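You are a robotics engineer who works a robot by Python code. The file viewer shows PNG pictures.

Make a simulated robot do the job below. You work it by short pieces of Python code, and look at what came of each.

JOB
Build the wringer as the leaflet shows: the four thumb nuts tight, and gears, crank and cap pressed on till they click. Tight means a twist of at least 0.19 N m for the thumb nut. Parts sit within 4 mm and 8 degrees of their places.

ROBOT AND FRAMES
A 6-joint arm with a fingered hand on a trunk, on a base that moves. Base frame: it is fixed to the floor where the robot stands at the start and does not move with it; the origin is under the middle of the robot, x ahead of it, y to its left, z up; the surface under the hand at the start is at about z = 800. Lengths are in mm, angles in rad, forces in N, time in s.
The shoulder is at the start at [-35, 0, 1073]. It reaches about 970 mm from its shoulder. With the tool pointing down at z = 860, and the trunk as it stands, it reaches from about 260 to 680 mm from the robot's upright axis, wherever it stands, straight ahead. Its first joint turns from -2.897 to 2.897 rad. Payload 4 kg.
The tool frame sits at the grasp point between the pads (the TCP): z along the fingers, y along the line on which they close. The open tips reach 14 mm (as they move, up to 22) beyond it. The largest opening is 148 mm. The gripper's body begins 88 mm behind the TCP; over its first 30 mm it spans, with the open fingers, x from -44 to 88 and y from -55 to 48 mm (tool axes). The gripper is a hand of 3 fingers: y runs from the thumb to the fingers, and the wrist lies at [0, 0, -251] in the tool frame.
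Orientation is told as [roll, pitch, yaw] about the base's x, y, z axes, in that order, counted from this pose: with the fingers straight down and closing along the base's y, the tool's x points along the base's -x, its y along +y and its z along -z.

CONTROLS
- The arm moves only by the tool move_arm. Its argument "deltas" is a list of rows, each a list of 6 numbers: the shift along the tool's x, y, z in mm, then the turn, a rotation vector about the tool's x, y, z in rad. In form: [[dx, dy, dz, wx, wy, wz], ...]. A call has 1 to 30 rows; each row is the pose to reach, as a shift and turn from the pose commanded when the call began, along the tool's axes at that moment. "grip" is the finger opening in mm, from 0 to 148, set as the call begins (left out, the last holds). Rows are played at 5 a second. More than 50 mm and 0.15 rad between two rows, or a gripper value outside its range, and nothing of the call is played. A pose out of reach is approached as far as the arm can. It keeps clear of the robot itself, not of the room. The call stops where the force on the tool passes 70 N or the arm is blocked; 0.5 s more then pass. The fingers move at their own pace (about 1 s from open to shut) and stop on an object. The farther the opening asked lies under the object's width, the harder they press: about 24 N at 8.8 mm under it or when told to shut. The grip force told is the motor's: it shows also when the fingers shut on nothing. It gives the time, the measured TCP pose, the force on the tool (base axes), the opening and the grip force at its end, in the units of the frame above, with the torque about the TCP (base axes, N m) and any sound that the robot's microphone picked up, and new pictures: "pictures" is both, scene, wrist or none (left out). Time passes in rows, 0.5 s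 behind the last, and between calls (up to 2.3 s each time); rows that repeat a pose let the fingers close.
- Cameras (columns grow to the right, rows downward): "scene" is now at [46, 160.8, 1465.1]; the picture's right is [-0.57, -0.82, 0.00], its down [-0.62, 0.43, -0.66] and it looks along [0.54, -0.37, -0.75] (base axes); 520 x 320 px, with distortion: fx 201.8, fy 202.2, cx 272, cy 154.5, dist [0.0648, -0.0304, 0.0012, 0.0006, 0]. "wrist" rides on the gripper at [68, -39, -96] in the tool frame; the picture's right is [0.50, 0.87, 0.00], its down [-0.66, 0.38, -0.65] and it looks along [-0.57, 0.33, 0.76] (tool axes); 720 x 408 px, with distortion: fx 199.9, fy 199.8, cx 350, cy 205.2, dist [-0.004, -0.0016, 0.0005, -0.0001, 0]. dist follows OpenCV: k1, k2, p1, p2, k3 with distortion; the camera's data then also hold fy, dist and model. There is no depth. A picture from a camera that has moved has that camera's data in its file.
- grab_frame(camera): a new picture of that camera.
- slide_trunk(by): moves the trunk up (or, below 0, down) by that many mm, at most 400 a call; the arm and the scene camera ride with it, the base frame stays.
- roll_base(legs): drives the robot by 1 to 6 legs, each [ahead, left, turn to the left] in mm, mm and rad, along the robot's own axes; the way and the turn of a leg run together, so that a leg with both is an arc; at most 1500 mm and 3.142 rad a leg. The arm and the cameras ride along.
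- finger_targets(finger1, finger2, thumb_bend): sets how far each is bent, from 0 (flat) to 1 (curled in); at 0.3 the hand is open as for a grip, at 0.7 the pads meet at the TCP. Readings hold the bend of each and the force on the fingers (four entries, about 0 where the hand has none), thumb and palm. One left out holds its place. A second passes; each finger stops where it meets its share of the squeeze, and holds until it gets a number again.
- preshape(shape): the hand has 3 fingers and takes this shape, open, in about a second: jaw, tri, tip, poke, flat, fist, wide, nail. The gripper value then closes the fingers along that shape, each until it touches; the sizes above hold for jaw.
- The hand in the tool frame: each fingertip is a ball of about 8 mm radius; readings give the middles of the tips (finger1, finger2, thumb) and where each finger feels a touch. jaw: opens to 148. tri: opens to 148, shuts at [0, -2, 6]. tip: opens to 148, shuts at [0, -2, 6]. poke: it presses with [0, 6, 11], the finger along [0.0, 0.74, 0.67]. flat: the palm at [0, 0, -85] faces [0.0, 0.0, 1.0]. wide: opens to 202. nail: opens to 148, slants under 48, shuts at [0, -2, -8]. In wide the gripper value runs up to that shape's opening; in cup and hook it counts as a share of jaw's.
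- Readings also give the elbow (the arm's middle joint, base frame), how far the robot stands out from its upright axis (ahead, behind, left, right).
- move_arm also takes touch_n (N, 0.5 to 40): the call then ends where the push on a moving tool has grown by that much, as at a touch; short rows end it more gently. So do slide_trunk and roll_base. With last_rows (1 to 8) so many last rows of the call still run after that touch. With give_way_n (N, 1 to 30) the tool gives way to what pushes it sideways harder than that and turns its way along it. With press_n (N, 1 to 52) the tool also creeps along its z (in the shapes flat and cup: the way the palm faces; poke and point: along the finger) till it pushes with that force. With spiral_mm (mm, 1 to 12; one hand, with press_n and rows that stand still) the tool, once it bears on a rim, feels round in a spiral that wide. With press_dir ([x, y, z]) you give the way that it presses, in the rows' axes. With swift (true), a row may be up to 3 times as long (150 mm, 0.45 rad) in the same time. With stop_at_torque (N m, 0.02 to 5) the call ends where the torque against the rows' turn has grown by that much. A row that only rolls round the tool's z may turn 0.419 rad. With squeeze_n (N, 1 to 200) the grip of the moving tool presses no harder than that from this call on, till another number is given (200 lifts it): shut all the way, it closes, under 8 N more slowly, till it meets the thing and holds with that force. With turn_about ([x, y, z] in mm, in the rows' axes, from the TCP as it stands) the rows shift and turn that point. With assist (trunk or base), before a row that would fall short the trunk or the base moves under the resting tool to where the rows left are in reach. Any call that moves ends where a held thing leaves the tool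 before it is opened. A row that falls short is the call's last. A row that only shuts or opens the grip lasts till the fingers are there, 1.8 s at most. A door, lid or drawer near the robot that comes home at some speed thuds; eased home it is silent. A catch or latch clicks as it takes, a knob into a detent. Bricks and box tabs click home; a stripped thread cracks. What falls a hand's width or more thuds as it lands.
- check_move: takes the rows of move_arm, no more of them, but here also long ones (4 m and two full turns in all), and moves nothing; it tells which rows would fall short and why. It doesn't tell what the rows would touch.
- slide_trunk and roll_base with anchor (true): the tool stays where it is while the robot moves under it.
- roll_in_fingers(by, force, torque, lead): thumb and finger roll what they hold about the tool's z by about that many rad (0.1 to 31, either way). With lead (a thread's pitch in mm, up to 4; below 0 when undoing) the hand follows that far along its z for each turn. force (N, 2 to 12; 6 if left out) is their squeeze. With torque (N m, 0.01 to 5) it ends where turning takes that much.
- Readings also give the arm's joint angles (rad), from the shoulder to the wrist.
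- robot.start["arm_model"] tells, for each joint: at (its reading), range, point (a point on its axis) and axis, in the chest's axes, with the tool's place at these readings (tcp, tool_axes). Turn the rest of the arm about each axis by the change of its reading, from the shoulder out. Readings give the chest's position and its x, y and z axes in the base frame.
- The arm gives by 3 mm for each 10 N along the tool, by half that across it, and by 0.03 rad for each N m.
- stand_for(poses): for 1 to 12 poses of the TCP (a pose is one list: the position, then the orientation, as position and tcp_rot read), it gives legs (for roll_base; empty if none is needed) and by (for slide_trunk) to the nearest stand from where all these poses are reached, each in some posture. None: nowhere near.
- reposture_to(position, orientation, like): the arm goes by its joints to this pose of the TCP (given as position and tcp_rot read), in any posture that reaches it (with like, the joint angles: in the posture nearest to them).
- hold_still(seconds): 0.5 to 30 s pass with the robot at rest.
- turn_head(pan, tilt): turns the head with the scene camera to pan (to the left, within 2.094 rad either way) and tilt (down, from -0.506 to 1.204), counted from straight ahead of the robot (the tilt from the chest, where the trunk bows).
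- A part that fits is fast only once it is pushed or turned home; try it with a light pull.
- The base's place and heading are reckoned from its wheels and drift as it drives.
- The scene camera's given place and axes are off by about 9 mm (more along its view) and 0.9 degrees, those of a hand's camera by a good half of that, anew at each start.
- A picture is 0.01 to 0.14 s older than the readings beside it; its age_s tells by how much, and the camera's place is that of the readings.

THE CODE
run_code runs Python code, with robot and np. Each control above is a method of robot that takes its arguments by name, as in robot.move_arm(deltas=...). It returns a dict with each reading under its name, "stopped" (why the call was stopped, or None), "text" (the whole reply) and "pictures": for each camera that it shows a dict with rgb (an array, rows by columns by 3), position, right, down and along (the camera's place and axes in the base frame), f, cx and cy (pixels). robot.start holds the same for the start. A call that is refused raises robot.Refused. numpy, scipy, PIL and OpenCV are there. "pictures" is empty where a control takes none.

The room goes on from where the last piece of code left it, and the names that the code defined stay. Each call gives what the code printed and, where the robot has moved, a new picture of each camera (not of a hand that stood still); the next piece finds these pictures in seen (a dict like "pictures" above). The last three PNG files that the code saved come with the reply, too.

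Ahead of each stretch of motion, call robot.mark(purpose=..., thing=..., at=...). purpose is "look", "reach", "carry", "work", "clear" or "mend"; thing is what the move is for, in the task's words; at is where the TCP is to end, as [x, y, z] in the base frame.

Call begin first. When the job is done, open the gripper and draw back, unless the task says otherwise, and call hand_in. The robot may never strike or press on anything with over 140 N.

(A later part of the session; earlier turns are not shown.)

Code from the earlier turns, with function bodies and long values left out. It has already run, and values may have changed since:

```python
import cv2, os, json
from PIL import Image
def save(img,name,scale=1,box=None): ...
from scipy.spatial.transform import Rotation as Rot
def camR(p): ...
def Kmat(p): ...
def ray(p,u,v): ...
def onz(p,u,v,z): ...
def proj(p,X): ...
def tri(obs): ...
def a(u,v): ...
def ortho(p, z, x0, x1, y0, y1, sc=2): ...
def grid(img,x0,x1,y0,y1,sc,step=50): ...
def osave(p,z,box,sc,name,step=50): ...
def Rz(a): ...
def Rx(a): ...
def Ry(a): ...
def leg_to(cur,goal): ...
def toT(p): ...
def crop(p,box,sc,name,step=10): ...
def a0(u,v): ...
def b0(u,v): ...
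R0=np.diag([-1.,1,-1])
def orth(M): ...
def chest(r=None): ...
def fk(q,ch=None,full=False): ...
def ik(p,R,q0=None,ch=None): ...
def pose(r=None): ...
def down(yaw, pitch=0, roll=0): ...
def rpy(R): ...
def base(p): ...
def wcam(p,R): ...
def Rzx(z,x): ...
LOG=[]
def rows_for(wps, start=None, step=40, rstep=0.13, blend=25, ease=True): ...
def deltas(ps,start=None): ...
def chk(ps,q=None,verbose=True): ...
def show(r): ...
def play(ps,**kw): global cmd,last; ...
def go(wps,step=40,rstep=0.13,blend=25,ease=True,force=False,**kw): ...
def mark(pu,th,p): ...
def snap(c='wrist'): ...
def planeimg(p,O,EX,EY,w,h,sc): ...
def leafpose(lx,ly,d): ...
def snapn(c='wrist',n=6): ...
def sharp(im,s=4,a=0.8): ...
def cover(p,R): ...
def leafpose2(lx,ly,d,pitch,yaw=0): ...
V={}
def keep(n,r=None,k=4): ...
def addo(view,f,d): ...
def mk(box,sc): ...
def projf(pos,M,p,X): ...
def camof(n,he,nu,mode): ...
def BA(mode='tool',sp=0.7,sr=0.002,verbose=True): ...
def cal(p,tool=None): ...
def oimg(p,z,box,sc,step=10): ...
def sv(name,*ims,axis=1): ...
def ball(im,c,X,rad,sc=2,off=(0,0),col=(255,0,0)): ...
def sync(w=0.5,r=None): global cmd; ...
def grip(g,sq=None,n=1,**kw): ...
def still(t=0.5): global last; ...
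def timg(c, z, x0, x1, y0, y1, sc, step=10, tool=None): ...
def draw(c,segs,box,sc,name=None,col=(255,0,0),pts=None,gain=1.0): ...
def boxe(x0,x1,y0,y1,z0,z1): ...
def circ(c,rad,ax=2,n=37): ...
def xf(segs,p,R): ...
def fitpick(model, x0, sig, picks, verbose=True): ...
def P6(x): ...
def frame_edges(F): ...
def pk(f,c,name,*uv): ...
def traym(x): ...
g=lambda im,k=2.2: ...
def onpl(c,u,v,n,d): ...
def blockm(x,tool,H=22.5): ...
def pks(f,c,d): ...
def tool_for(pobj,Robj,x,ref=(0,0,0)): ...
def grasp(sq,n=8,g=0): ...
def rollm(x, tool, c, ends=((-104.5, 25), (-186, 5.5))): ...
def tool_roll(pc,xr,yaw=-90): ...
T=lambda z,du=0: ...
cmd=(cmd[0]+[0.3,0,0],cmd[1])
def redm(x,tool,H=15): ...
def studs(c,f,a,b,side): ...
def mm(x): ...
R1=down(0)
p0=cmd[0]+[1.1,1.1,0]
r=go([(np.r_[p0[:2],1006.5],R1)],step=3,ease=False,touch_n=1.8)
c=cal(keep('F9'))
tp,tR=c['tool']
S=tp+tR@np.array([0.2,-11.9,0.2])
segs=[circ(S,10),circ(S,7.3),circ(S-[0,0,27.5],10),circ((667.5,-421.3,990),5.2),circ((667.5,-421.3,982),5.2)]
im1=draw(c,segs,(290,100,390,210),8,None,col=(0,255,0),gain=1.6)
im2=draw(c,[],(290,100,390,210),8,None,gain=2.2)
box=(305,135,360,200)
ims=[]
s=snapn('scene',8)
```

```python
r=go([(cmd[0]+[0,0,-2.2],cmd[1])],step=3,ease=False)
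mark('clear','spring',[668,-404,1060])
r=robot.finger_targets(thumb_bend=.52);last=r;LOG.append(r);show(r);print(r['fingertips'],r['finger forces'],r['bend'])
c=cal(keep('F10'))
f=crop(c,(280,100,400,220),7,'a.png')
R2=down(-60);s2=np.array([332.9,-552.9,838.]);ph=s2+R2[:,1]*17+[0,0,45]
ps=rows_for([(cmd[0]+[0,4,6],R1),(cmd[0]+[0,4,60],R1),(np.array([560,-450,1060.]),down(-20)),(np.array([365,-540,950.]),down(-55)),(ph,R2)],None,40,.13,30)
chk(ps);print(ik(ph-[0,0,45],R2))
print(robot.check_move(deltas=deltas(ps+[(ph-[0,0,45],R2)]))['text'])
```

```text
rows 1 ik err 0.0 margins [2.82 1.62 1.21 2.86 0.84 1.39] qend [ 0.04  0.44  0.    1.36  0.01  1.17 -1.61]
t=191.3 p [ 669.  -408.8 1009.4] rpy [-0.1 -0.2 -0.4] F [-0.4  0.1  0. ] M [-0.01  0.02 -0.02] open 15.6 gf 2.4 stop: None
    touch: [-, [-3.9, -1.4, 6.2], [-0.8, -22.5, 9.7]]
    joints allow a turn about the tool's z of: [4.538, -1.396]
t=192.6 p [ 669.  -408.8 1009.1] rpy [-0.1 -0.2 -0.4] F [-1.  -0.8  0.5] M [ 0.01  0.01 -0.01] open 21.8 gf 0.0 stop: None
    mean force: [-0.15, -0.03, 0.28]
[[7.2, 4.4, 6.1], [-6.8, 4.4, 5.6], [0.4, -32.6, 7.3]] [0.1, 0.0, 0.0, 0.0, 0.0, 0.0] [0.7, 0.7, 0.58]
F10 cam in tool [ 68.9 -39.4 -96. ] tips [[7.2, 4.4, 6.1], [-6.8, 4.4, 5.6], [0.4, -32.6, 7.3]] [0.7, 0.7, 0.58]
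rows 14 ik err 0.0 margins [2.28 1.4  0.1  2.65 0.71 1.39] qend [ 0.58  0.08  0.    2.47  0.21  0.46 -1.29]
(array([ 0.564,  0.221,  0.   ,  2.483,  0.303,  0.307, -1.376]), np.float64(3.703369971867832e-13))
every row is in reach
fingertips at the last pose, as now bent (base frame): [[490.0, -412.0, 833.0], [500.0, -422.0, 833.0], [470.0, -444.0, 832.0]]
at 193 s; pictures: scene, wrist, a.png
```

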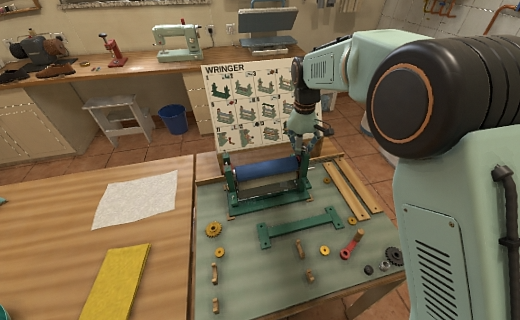

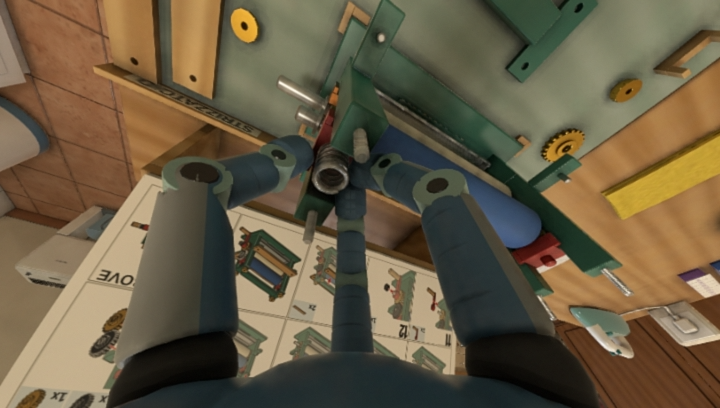

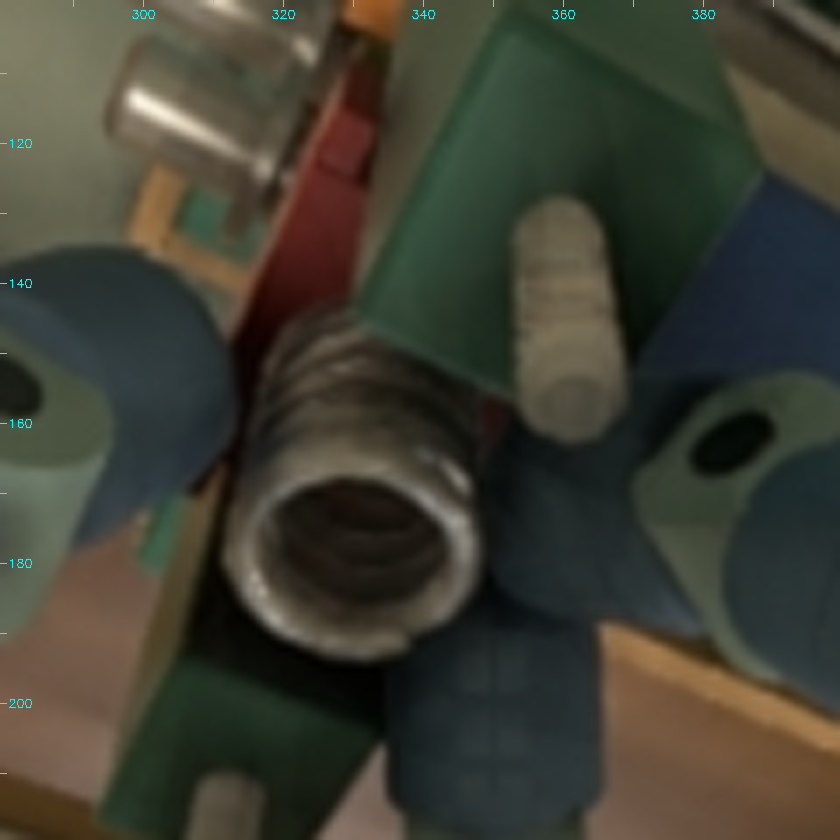

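```python
p1=cmd[0].copy()
mark('clear','spring',p1+[0,2,55])
r=go([(p1+[0,1.5,5],R1),(p1+[0,2,55],R1)],step=25,blend=3)
c=cal(keep('F11'));f=crop(c,(290,100,390,200),8,'a.png')
mark('reach','spring',ph)
r=go([(np.array([560,-450,1060.]),down(-20)),(np.array([365,-540,950.]),down(-55)),(ph,R2)],step=45,blend=40)
c=cal(keep('G1'));f=crop(c,(250,60,450,260),5,'b.png')
```

```text
rows 4 ik err 0.0 margins [2.82 1.62 1.22 2.86 0.69 1.38] qend [ 0.04  0.41  0.    1.25  0.01  1.31 -1.62]
t=193.8 p [ 668.3 -406.6 1063.8] rpy [0.1 0.4 0. ] F [-0.  -0.4 -0.3] M [0.   0.01 0.02] open 30.4 gf 0.0 stop: None
    joints allow a turn about the tool's z of: [4.538, -1.396]
F11 cam in tool [ 69.  -40.8 -95.2] tips [[7.2, 4.4, 6.1], [-6.8, 4.4, 5.6], [0.0, -40.7, 6.0]] [0.7, 0.7, 0.52]
rows 11 ik err 0.0 margins [2.28 1.41 0.1  2.65 0.73 1.43] qend [ 0.58  0.08  0.    2.47  0.21  0.46 -1.29]
t=196.4 p [ 348.3 -546.1  883. ] rpy [ -0.1   0.1 -59.8] F [ 0.4  0.7 -0.4] M [-0.02 -0.   -0.02] open 30.4 gf 0.1 stop: None
    joints allow a turn about the tool's z of: [4.189, -1.745]
G1 cam in tool [ 67.8 -42.5 -94.6] tips [[7.2, 4.4, 6.1], [-6.8, 4.4, 5.6], [0.0, -40.7, 6.0]] [0.7, 0.7, 0.52]
at 196 s; pictures: scene, wrist, a.png, b.png
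```

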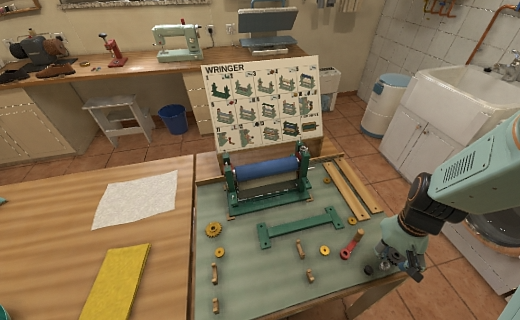

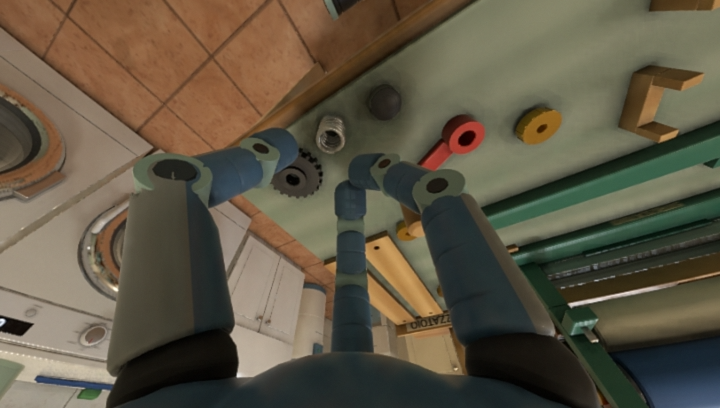

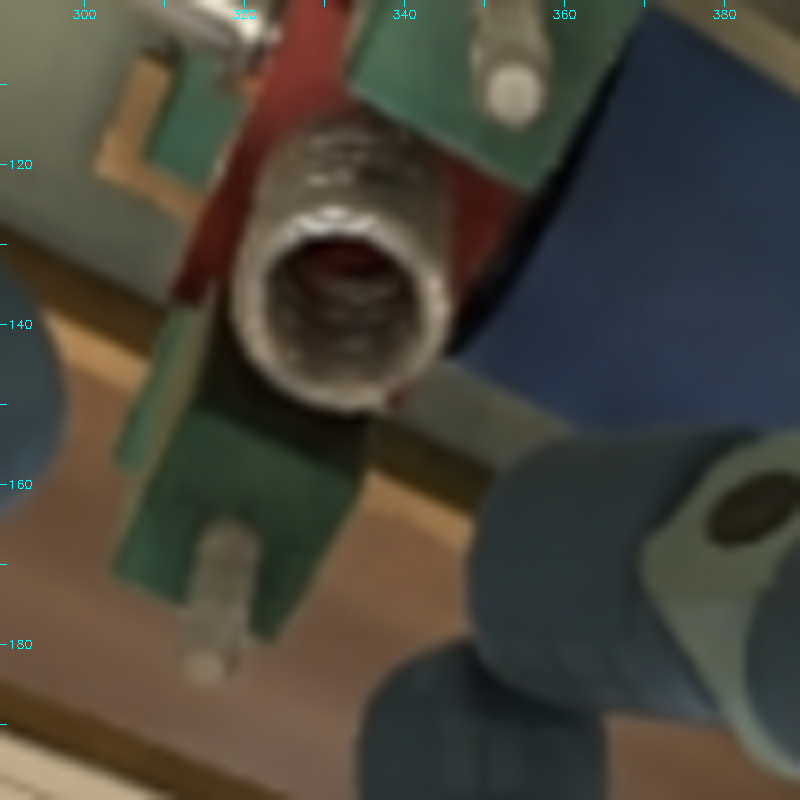

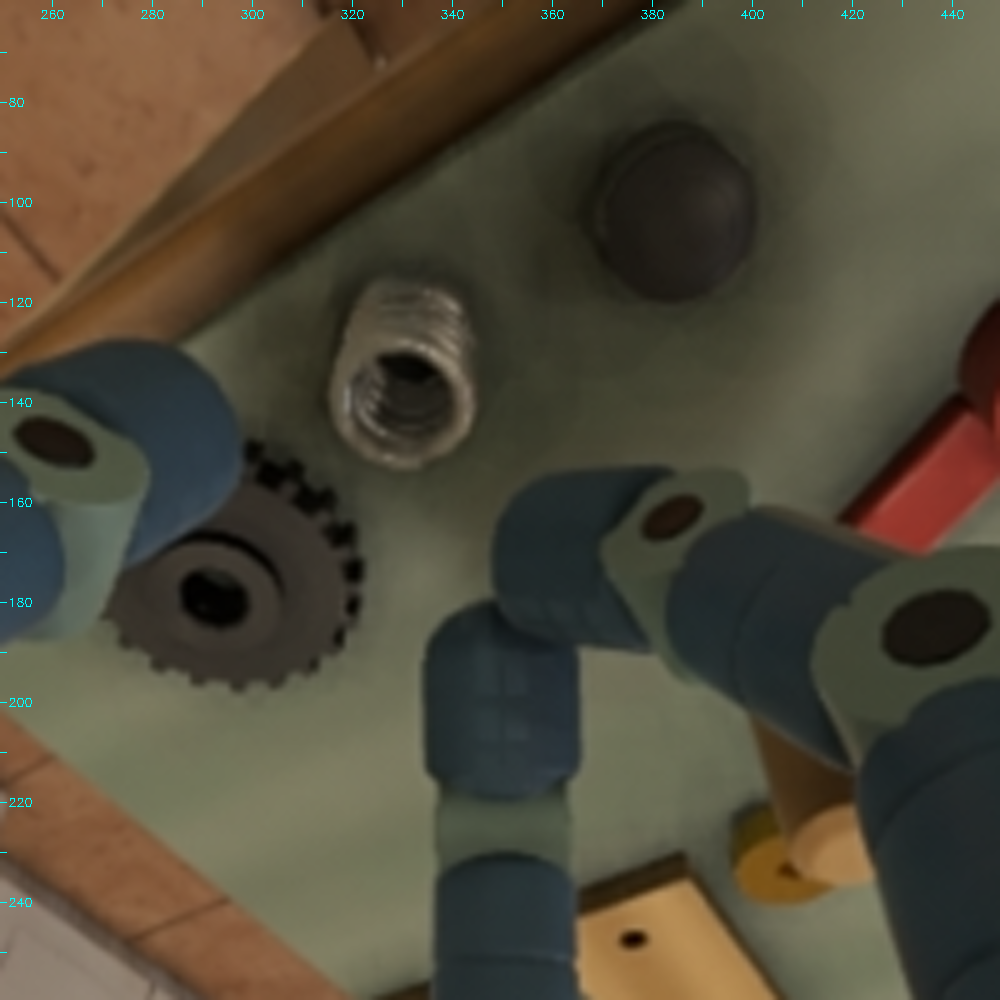

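```python
c1=cal(V['F11']);f1=mk((290,100),8)
print('spring1 top',onz(c1,*f1(342,313)[1:],1011).round(1),'studs',onz(c1,*f1(514,92)[1:],1033.6).round(1),onz(c1,*f1(205,665)[1:],1033.6).round(1))
tp,tR=c['tool']
S=onz(c,*f(403,402)[1:],839.5);print('spring2',S.round(1),(tR.T@(S-tp)).round(1))
print('gear',onz(c,*f(214,597)[1:],824.3).round(1),'cap',onz(c,*f(675,222)[1:],826).round(1))
segs=[circ(S,10),circ(S,7.3),circ(S-[0,0,27.5],10)]
draw(c,segs,(300,100,420,170),10,'a.png',col=(0,255,0),gain=1.6);
```

```text
spring1 top [ 668.9 -420.6 1011. ] studs [ 638.4 -420.  1033.6] [ 697.1 -419.9 1033.6]
spring2 [ 333.5 -553.1  839.5] [  1.3 -16.3  43.5]
gear [ 351.4 -608.4  824.3] cap [ 335.5 -509.4  826. ]
at 196 s; pictures: a.png
```

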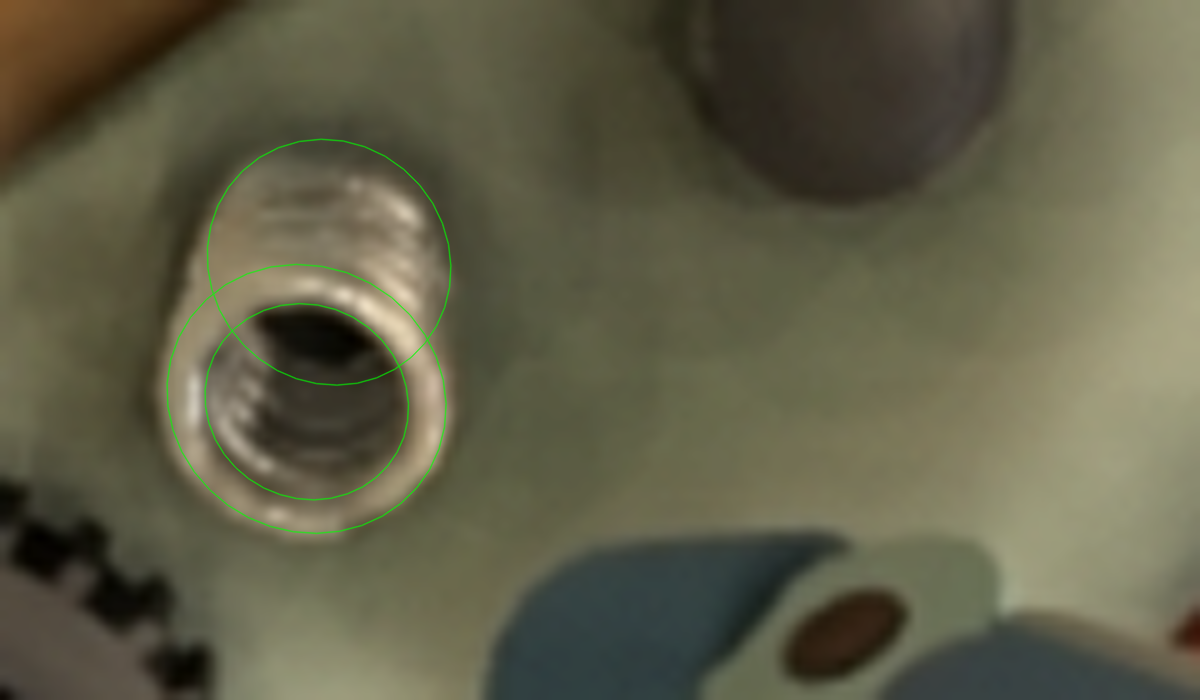

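```python
pa=cmd[0]+R2[:,0]*1.0;pb=pa-R2[:,1]*3.3;pa[2]=846;pb[2]=839.8
mark('reach','spring',pb)
r=go([(pa,R2),(pb,R2)],step=18,blend=4)
keep('G2')
r=robot.finger_targets(thumb_bend=.7);last=r;LOG.append(r);show(r);print(r['fingertips'],r['finger forces'],r['bend'])
r=still(2.0)
keep('G3')
sv('a.png',*[cv2.resize(V[n]['rgb'][100:260,260:440],None,fx=4,fy=4,interpolation=cv2.INTER_CUBIC) for n in ('G2','G3')])
```

```text
rows 4 ik err 0.0 margins [2.29 1.57 0.07 2.56 1.57 1.62] qend [ 0.57  0.21  0.    2.49  0.31  0.31 -1.39]
t=197.5 p [ 345.5 -546.9  841.3] rpy [ -0.1   0.1 -59.7] F [-0.1 -0.2 -0.3] M [ 0.03 -0.02  0.  ] open 30.4 gf 0.1 stop: None
    joints allow a turn about the tool's z of: [4.363, -1.571]
G2 cam in tool [ 68.7 -41.1 -95.7] tips [[7.2, 4.4, 6.1], [-6.8, 4.4, 5.6], [0.0, -40.7, 6.0]] [0.7, 0.7, 0.52]
t=198.8 p [ 345.5 -546.9  841.8] rpy [ -0.1   0.1 -59.8] F [ 0.8 -0.4  0.5] M [ 0.01 -0.    0.02] open 24.5 gf 0.1 stop: None
    mean force: [-0.01, 0.05, 0.01]
[[7.2, 4.4, 6.1], [-6.8, 4.4, 5.6], [-0.2, -34.8, 10.6]] [0.0, 0.0, 0.1, 0.0, 0.1, 0.1] [0.7, 0.7, 0.59]
t=200.8 p [ 345.4 -546.9  841.8] rpy [ -0.1   0.1 -59.8] F [1.1 0.3 0. ] M [-0.01 -0.01  0.  ] open 17.9 gf 3.9 stop: None
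    mean force: [-0.08, -0.15, 0.12]
    touch: [[3.9, -1.2, 6.1], [-3.8, -0.8, 6.0], [1.2, -20.9, 9.7]]
   tips [[5.6, 4.3, 5.3], [-6.8, 4.4, 5.6], [-0.9, -26.9, 10.3]] ff [2.4, 1.5, 0.0, 0.0, 3.3, 0.0] [0.7, 0.7, 0.64]
G3 cam in tool [ 68.5 -41.1 -95.7] tips [[5.6, 4.3, 5.3], [-6.8, 4.4, 5.6], [-0.9, -26.9, 10.3]] [0.7, 0.7, 0.64]
at 201 s; pictures: scene, wrist, a.png
```

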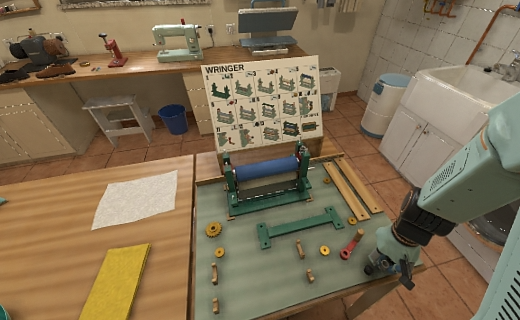

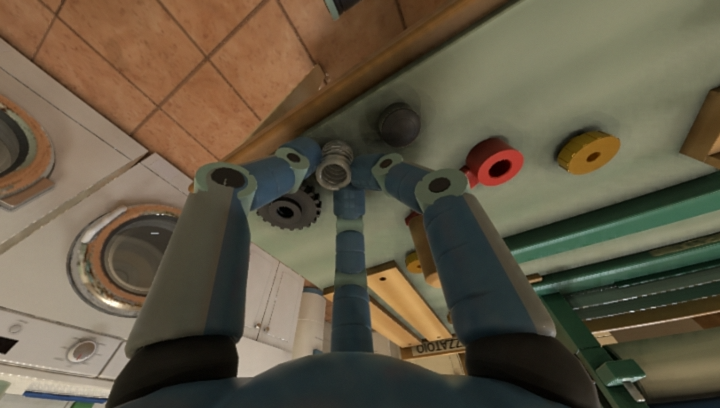

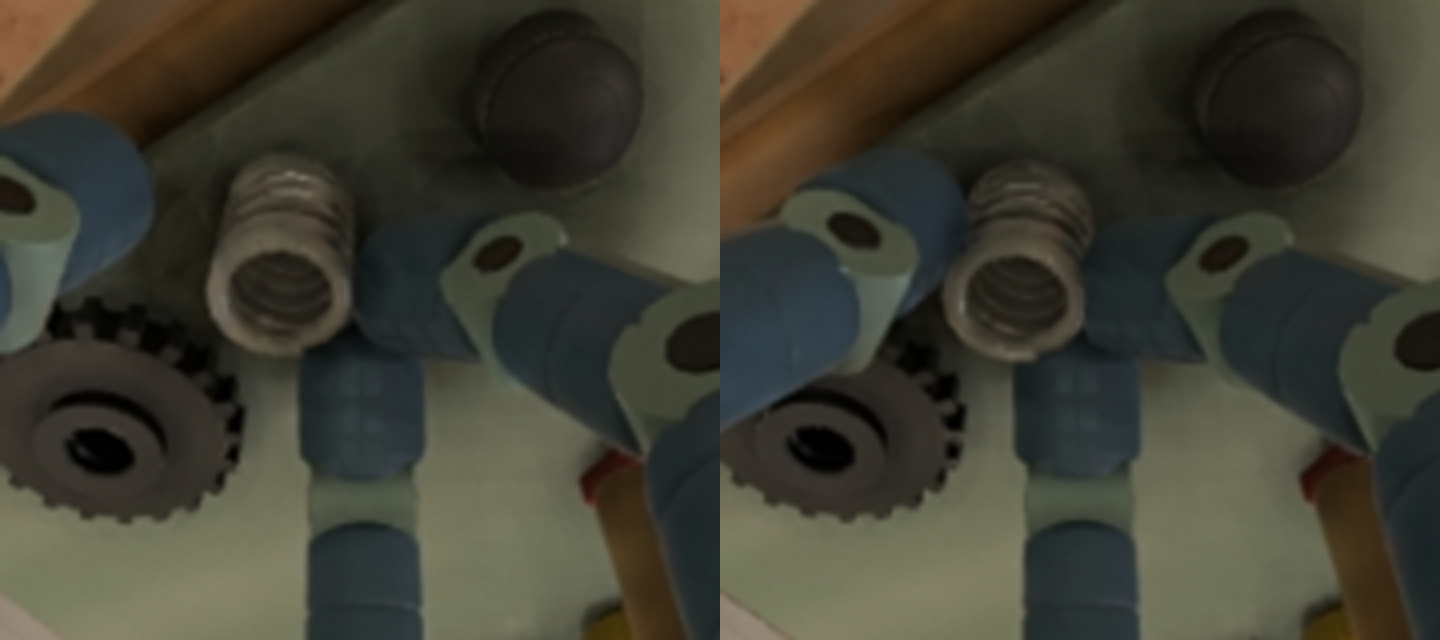

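```python
mark('carry','spring',[668,-158.5,1012])
r=go([(cmd[0]+[0,0,85],R2),(np.array([590,-290,1080.]),down(-15)),(np.array([667.5,-158.5,1080.]),R1),(np.array([667.5,-158.5,1046.]),R1)],step=45,blend=40)
c=cal(keep('G4'))
f=crop(c,(290,95,390,210),8,'a.png')
```

```text
rows 16 ik err 0.0 margins [2.28 1.39 0.08 2.61 0.58 1.67] qend [-0.4   0.56  0.    1.06 -0.07  1.37 -1.16]
t=204.4 p [ 665.8 -158.5 1046.2] rpy [-0.1  0.   0.2] F [-0.2 -0.9 -0.3] M [0.01 0.02 0.02] open 17.6 gf 3.0 stop: None
    touch: [[3.8, -0.7, 6.3], [-4.6, -0.7, 5.9], [0.5, -20.9, 10.0]]
    joints allow a turn about the tool's z of: [4.189, -1.745]
G4 cam in tool [ 69.  -39.7 -96. ] tips [[5.6, 4.3, 5.3], [-8.3, 3.1, 5.4], [-0.9, -26.9, 10.3]] [0.7, 0.7, 0.64]
at 204 s; pictures: scene, wrist, a.png
```

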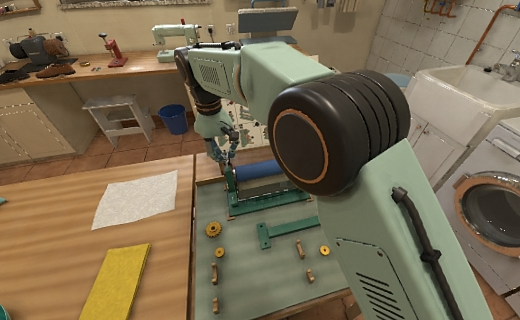

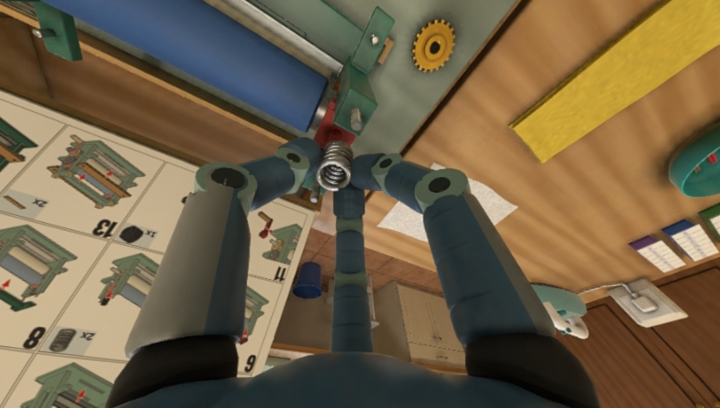

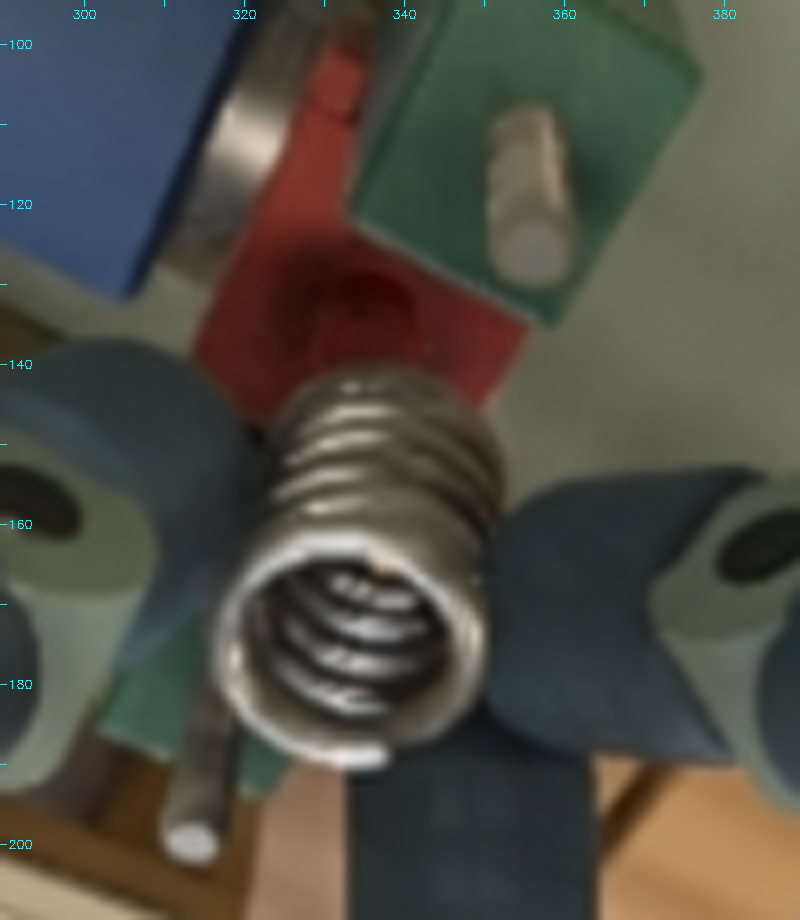

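```python
tp,tR=c['tool']
S=onz(c,*f(352,650)[1:],tp[2]-1.0);print('spring top',S.round(1),'in tool',(tR.T@(S-tp)).round(1))
print('stud',onz(c,*f(533,250)[1:],1033.6).round(1),onz(c,*f(191,842)[1:],1033.6).round(1))
print('peg base',onz(c,*f(369,320)[1:],982).round(1))
B=onz(c,*f(386,478)[1:],tp[2]-28.5);print('bottom',B.round(1))
segs=[circ(S,10),circ(S,7.3),circ(B,10),circ((667.5,-171.5,990),5.2),circ((667.5,-171.5,982),5.2)]
im1=draw(c,segs,(300,110,380,200),10,None,col=(0,255,0),gain=1.6);im2=draw(c,[],(300,110,380,200),10,None,gain=2.2)
sv('a.png',im1,im2)
```

```text
spring top [ 664.8 -169.4 1045.2] in tool [  1.  -10.9   1. ]
stud [ 637.7 -170.1 1033.6] [ 696.6 -170.  1033.6]
peg base [ 667.  -170.2  982. ]
bottom [ 664.8 -167.9 1017.7]
at 204 s; pictures: a.png
```

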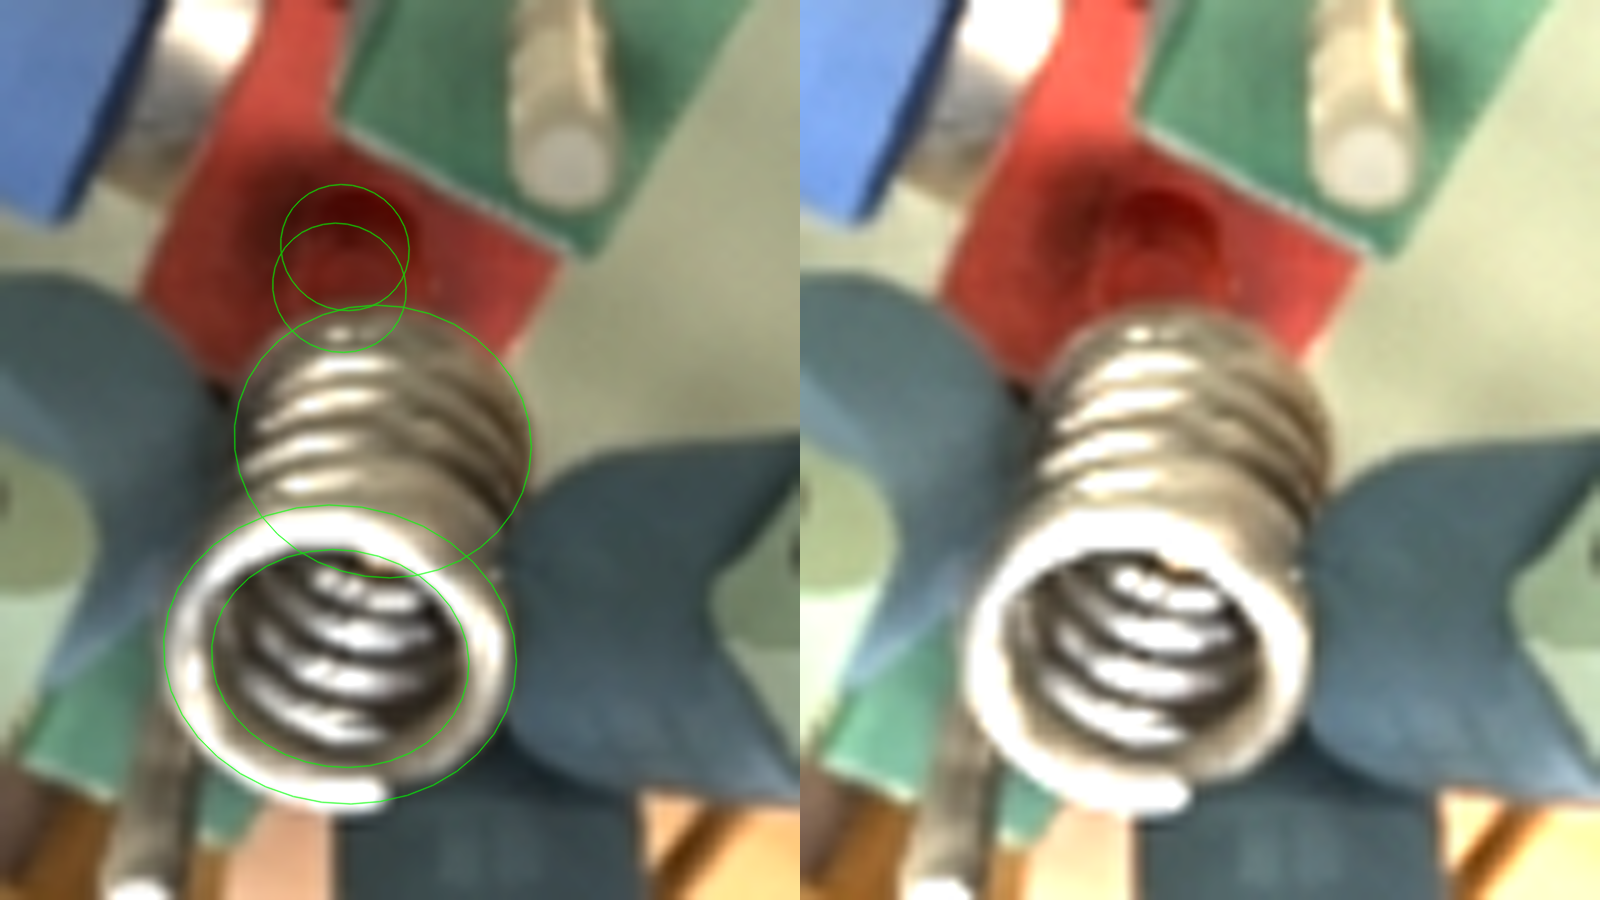

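```python
p0=cmd[0]+[2.1,-1.9,0]
r=go([(np.r_[p0[:2],1023.],R1)],step=12)
r=go([(np.r_[p0[:2],1011.8],R1)],step=3,ease=False,touch_n=1.8)
print(r['fingertips'],r['finger forces'],r['bend'])
c=cal(keep('G5'))
sv('a.png',*[cv2.resize(V[n]['rgb'][100:220,290:390],None,fx=7,fy=7,interpolation=cv2.INTER_CUBIC) for n in ('G4','G5')])
```

```text
rows 2 ik err 0.0 margins [2.46 1.48 1.04 2.79 0.67 1.84] qend [-0.4   0.57  0.    1.1  -0.07  1.31 -1.17]
t=205.3 p [ 669.1 -160.5 1022.9] rpy [0.  0.  0.2] F [-0.7  0.6  0.1] M [0.   0.   0.01] open 17.6 gf 3.4 stop: None
    touch: [[3.6, -1.1, 6.1], [-4.1, -0.6, 6.4], [0.3, -21.5, 9.9]]
    joints allow a turn about the tool's z of: [4.189, -1.745]
rows 4 ik err 0.0 margins [2.47 1.48 1.07 2.79 0.7  1.84] qend [-0.4   0.58  0.    1.12 -0.07  1.29 -1.17]
t=206.5 p [ 667.4 -160.3 1012.9] rpy [0.  0.  0.2] F [-0.4  0.2  0.4] M [ 0.02  0.02 -0.01] open 18.0 gf 2.4 stop: None
    touch: [[3.7, 0.3, 6.4], [-4.6, 0.5, 6.0], [0.8, -20.2, 9.8]]
    joints allow a turn about the tool's z of: [4.189, -1.745]
[[6.8, 5.9, 6.0], [-7.9, 4.7, 6.0], [0.1, -25.6, 9.9]] [2.0, 1.0, 0.0, 0.0, 1.9, 0.0] [0.69, 0.69, 0.64]
G5 cam in tool [ 67.9 -40.8 -94.3] tips [[6.8, 5.9, 6.0], [-7.9, 4.7, 6.0], [0.1, -25.6, 9.9]] [0.69, 0.69, 0.64]
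at 207 s; pictures: scene, wrist, a.png
```

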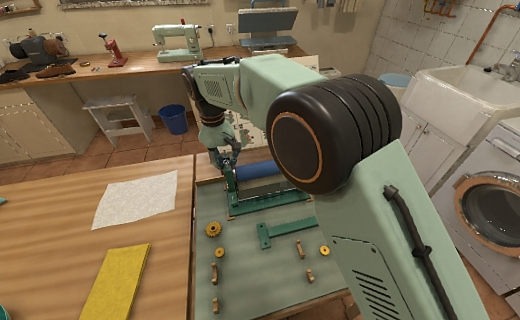

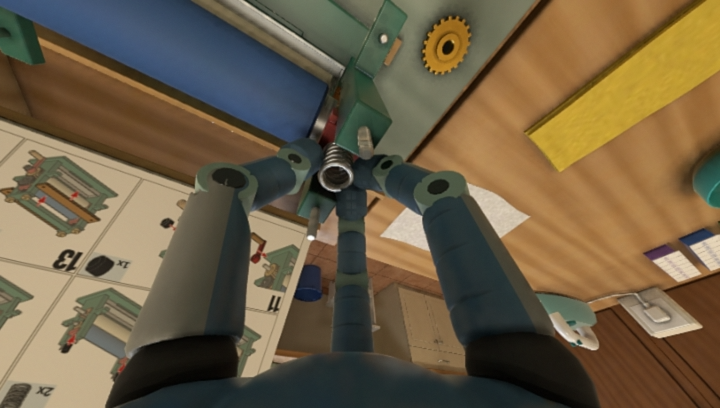

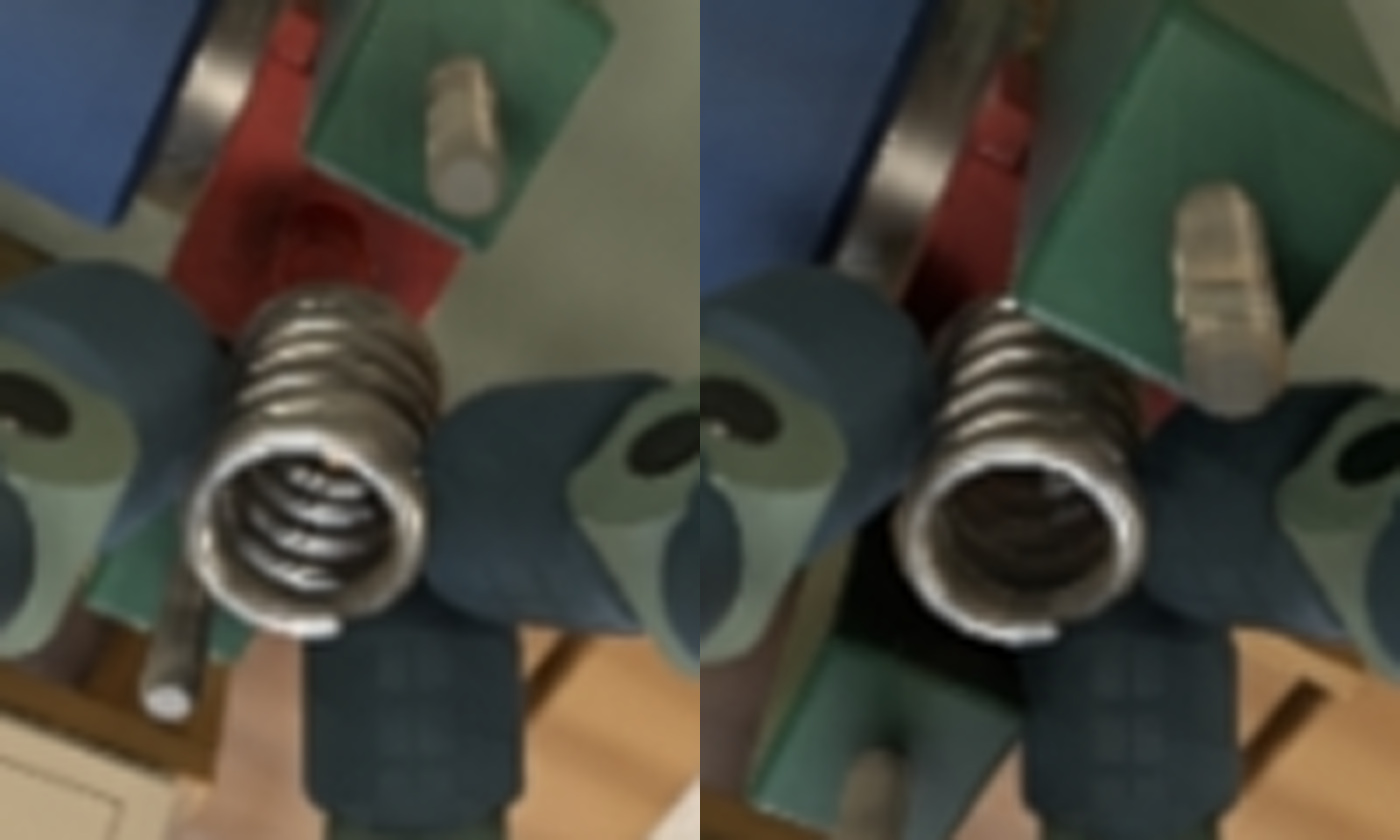

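```python
p1=cmd[0].copy()
mark('clear','spring',p1+[0,2,55])
r=robot.finger_targets(thumb_bend=.52);last=r;LOG.append(r);show(r);print(r['fingertips'],r['finger forces'],r['bend'])
r=go([(p1+[0,1.5,5],R1),(p1+[0,2,55],R1)],step=25,blend=3)
c=cal(keep('G6'));f=crop(c,(290,80,390,200),7,'a.png')
# beam in older views
ims=[]
for n in ['F7','G1']:
    cc=cal(V[n]);ims.append(oimg(cc,819,(450,570,-520,-220),3.2,10))
sv('b.png',*ims,axis=0)
for n in V:
    if 'tool' in V[n]: print(n,V[n]['tool'][0].round(0),np.round(Rot.from_matrix(V[n]['tool'][1]@R0).as_euler('xyz',degrees=True)),end='; ')
```

```text
t=207.8 p [ 667.4 -160.3 1012.6] rpy [0.  0.  0.2] F [-0.8 -0.5  0.7] M [ 0.04 -0.    0.02] open 25.3 gf 0.0 stop: None
    mean force: [-0.22, 0.19, 0.56]
[[5.7, 6.1, 6.9], [-8.9, 5.5, 6.9], [-0.5, -34.5, 6.8]] [0.1, 0.1, 0.0, 0.1, 0.0, 0.1] [0.69, 0.69, 0.58]
rows 4 ik err 0.0 margins [2.46 1.48 0.96 2.79 0.58 1.84] qend [-0.4   0.56  0.    0.99 -0.07  1.43 -1.17]
t=209.0 p [ 668.9 -159.3 1067. ] rpy [0.  0.  0.2] F [-0.4  0.2  0.1] M [ 0.02 -0.02  0.02] open 32.0 gf 0.0 stop: None
    joints allow a turn about the tool's z of: [4.189, -1.745]
G6 cam in tool [ 68.1 -40.5 -96.2] tips [[5.7, 6.1, 6.9], [-8.9, 5.5, 6.9], [0.1, -41.8, 5.8]] [0.69, 0.69, 0.52]
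W0 [ 345.  -31. 1188.] [  0.  -0. -17.]; W2 [ 463. -314. 1189.] [-0. -0. -0.]; L1 [ 786. -454. 1108.] [ 34. -44. -44.]; L2 [ 770. -428. 1093.] [ 15. -24. -33.]; L3 [ 773. -293. 1094.] [ 15. -23. -33.]; A1 [ 639. -230. 1084.] [  -0.   -0. -100.]; A2 [624. -54. 986.] [  0.  -0. 180.]; A3 [624. -97. 880.] [  0.  -0. 179.]; A4 [627. -99. 830.] [  0.  -0. 179.]; A5 [ 627.  -91. 1000.] [  0.  -0. 179.]; A6 [ 683. -295. 1039.] [ -0.  -0. -89.]; A7 [ 685. -294. 1016.] [ -1.  -0. -90.]; A8 [ 684. -296.  990.] [ -0.  -4. -89.]; A9 [ 687. -295.  849.] [ -1.  -3. -90.]; A10 [ 686. -295.  843.] [ -0.  -3. -90.]; A11 [ 686. -294.  843.] [ -0.  -3. -90.]; A12 [ 686. -296.  843.] [ -1.  -3. -89.]; A13 [ 686. -296.  843.] [ -1.  -3. -89.]; B1 [495. -59. 873.] [ -0.  -0. -89.]; B2 [496. -60. 835.] [ -0.  -0. -88.]; B3 [498. -61. 898.] [  0.   0. -88.]; B4 [ 669. -151. 1040.] [-10.  -2.  -1.]; B5 [ 668. -151.  951.] [-10.  -2.  -1.]; B6 [ 670. -151. 1058.] [-10.  -2.  -1.]; B7 [ 540. -522.  872.] [ 0. -0. -0.]; B8 [ 541. -522.  906.] [-0. -0. -1.]; B9 [ 668. -404. 1042.] [-7. -1. -0.]; B10 [ 668. -402. 1061.] [-7. -1. -0.]; C1 [ 372. -216.  895.] [  0.  -0. -90.]; C2 [ 376. -217.  839.] [  0.   0. -90.]; C3 [ 385. -218.  906.] [  0.   0. -90.]; C4 [ 688. -298.  920.] [  0.   0. -90.]; C5 [ 688. -298.  894.] [ -0.   0. -90.]; C6 [ 688. -298.  894.] [ -0.   0. -90.]; D1 [ 445. -215.  894.] [  0.   0. -90.]; D2 [ 689. -297. 1039.] [  0.   0. -90.]; D3 [ 689. -297.  944.] [  0.   0. -90.]; E1 [ 405. -559.  925.] [ 0.  0. -0.]; E2 [ 413. -555.  829.] [ 0.  0. -0.]; E3 [ 413. -556.  901.] [ 0.  0. -0.]; E4 [ 668. -157. 1036.] [-2.  0. -1.]; E5 [ 667. -156.  988.] [-2.  0. -1.]; E6 [ 667. -157. 1056.] [-2.  0. -1.]; E7 [ 412. -610.  880.] [-0.  0. -0.]; E8 [ 414. -610.  898.] [-0. -0. -0.]; E9 [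 668. -408. 1036.] [-1. -3.  1.]; E10 [ 665. -406.  987.] [-1. -3.  1.]; E11 [ 666. -408. 1055.] [-1. -3.  1.]; F1 [ 613. -526.  875.] [ -0.  -0. -35.]; F2 [ 612. -528.  840.] [ -0.  -0. -35.]; F3 [ 612. -528.  840.] [ -0.  -0. -35.]; F4 [ 612. -528.  840.] [ -0.  -0. -35.]; F5 [ 612. -528.  840.] [ -0.  -0. -35.]; F6 [ 612. -528.  872.] [ -0.  -0. -35.]; F7 [ 666. -411. 1046.] [-0. -0. -0.]; F8 [ 667. -409. 1022.] [-0. -0. -0.]; F9 [ 668. -409. 1011.] [-0. -0. -0.]; F10 [ 669. -409. 1009.] [-0. -0. -0.]; F11 [ 668. -407. 1064.] [0. 0. 0.]; G1 [ 348. -546.  883.] [ -0.   0. -60.]; G2 [ 345. -547.  841.] [ -0.   0. -60.]; G3 [ 345. -547.  842.] [ -0.   0. -60.]; G4 [ 666. -158. 1046.] [-0.  0.  0.]; G5 [ 667. -160. 1013.] [0. 0. 0.]; G6 [ 669. -159. 1067.] [0. 0. 0.];
at 209 s; pictures: scene, wrist, a.png, b.png
```

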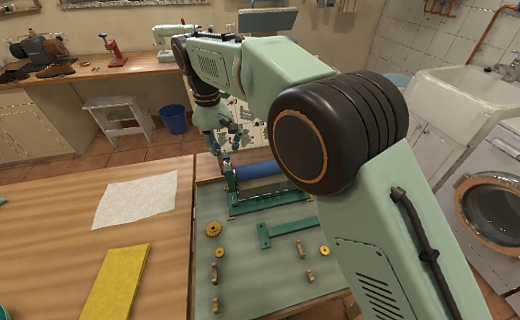

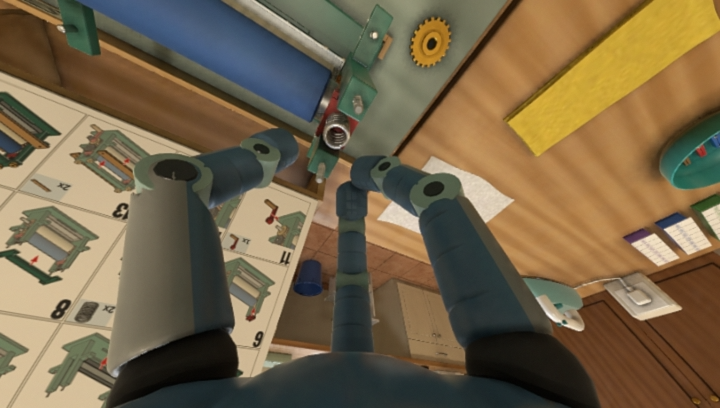

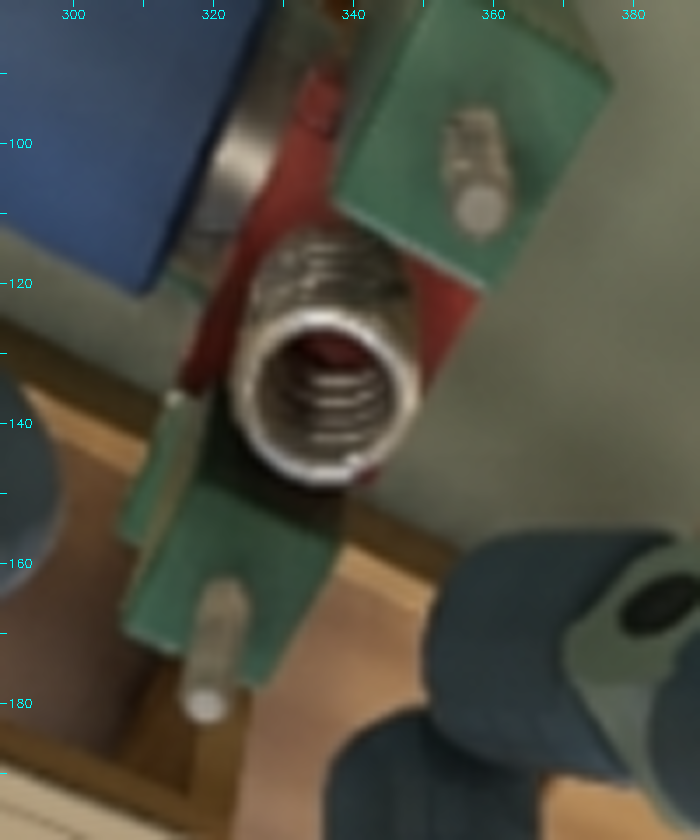

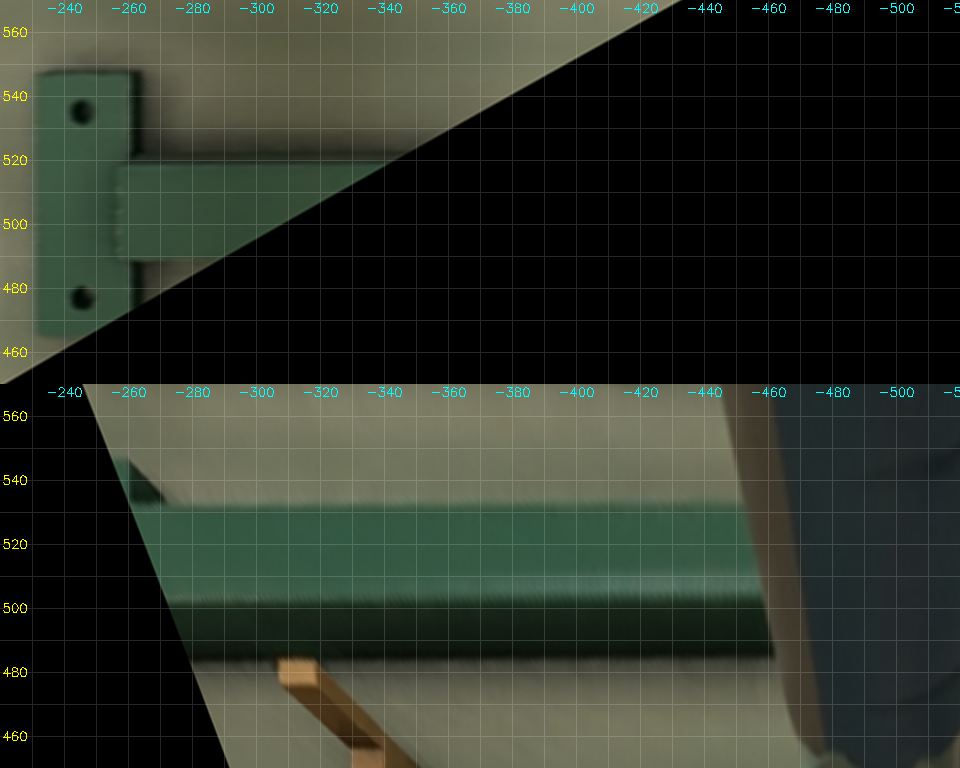

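```python
R3=down(-90)
pgb=np.array([515.3,-368.75,829.5])
mark('reach','beam',pgb)
r=go([(np.array([560,-290,1050.]),down(-55)),(np.array([515.3,-368.75,940.]),R3),(pgb+[0,0,45],R3)],step=45,blend=40,grip=68,squeeze_n=24)
c=cal(keep('H1'))
Image.fromarray(oimg(c,826,(450,570,-520,-290),5,10)).save('a.png')
```

```text
rows 15 ik err 0.0 margins [2.47 1.53 0.48 2.8  0.61 1.89] qend [-0.04  0.3   0.    2.08 -0.01  0.6   0.04]
t=212.5 p [ 513.7 -368.3  875. ] rpy [ -0.5   0.1 -89.8] F [-0.1 -0.2 -0.1] M [ 0.    0.   -0.04] open 67.1 gf 0.0 stop: None
    joints allow a turn about the tool's z of: [2.967, -2.967]
H1 cam in tool [ 66.5 -39.7 -96.2] tips [[37.1, 21.9, 6.1], [-36.4, 21.5, 5.6], [0.0, -41.9, 5.8]] [0.51, 0.52, 0.52]
at 212 s; pictures: scene, wrist, a.png
```

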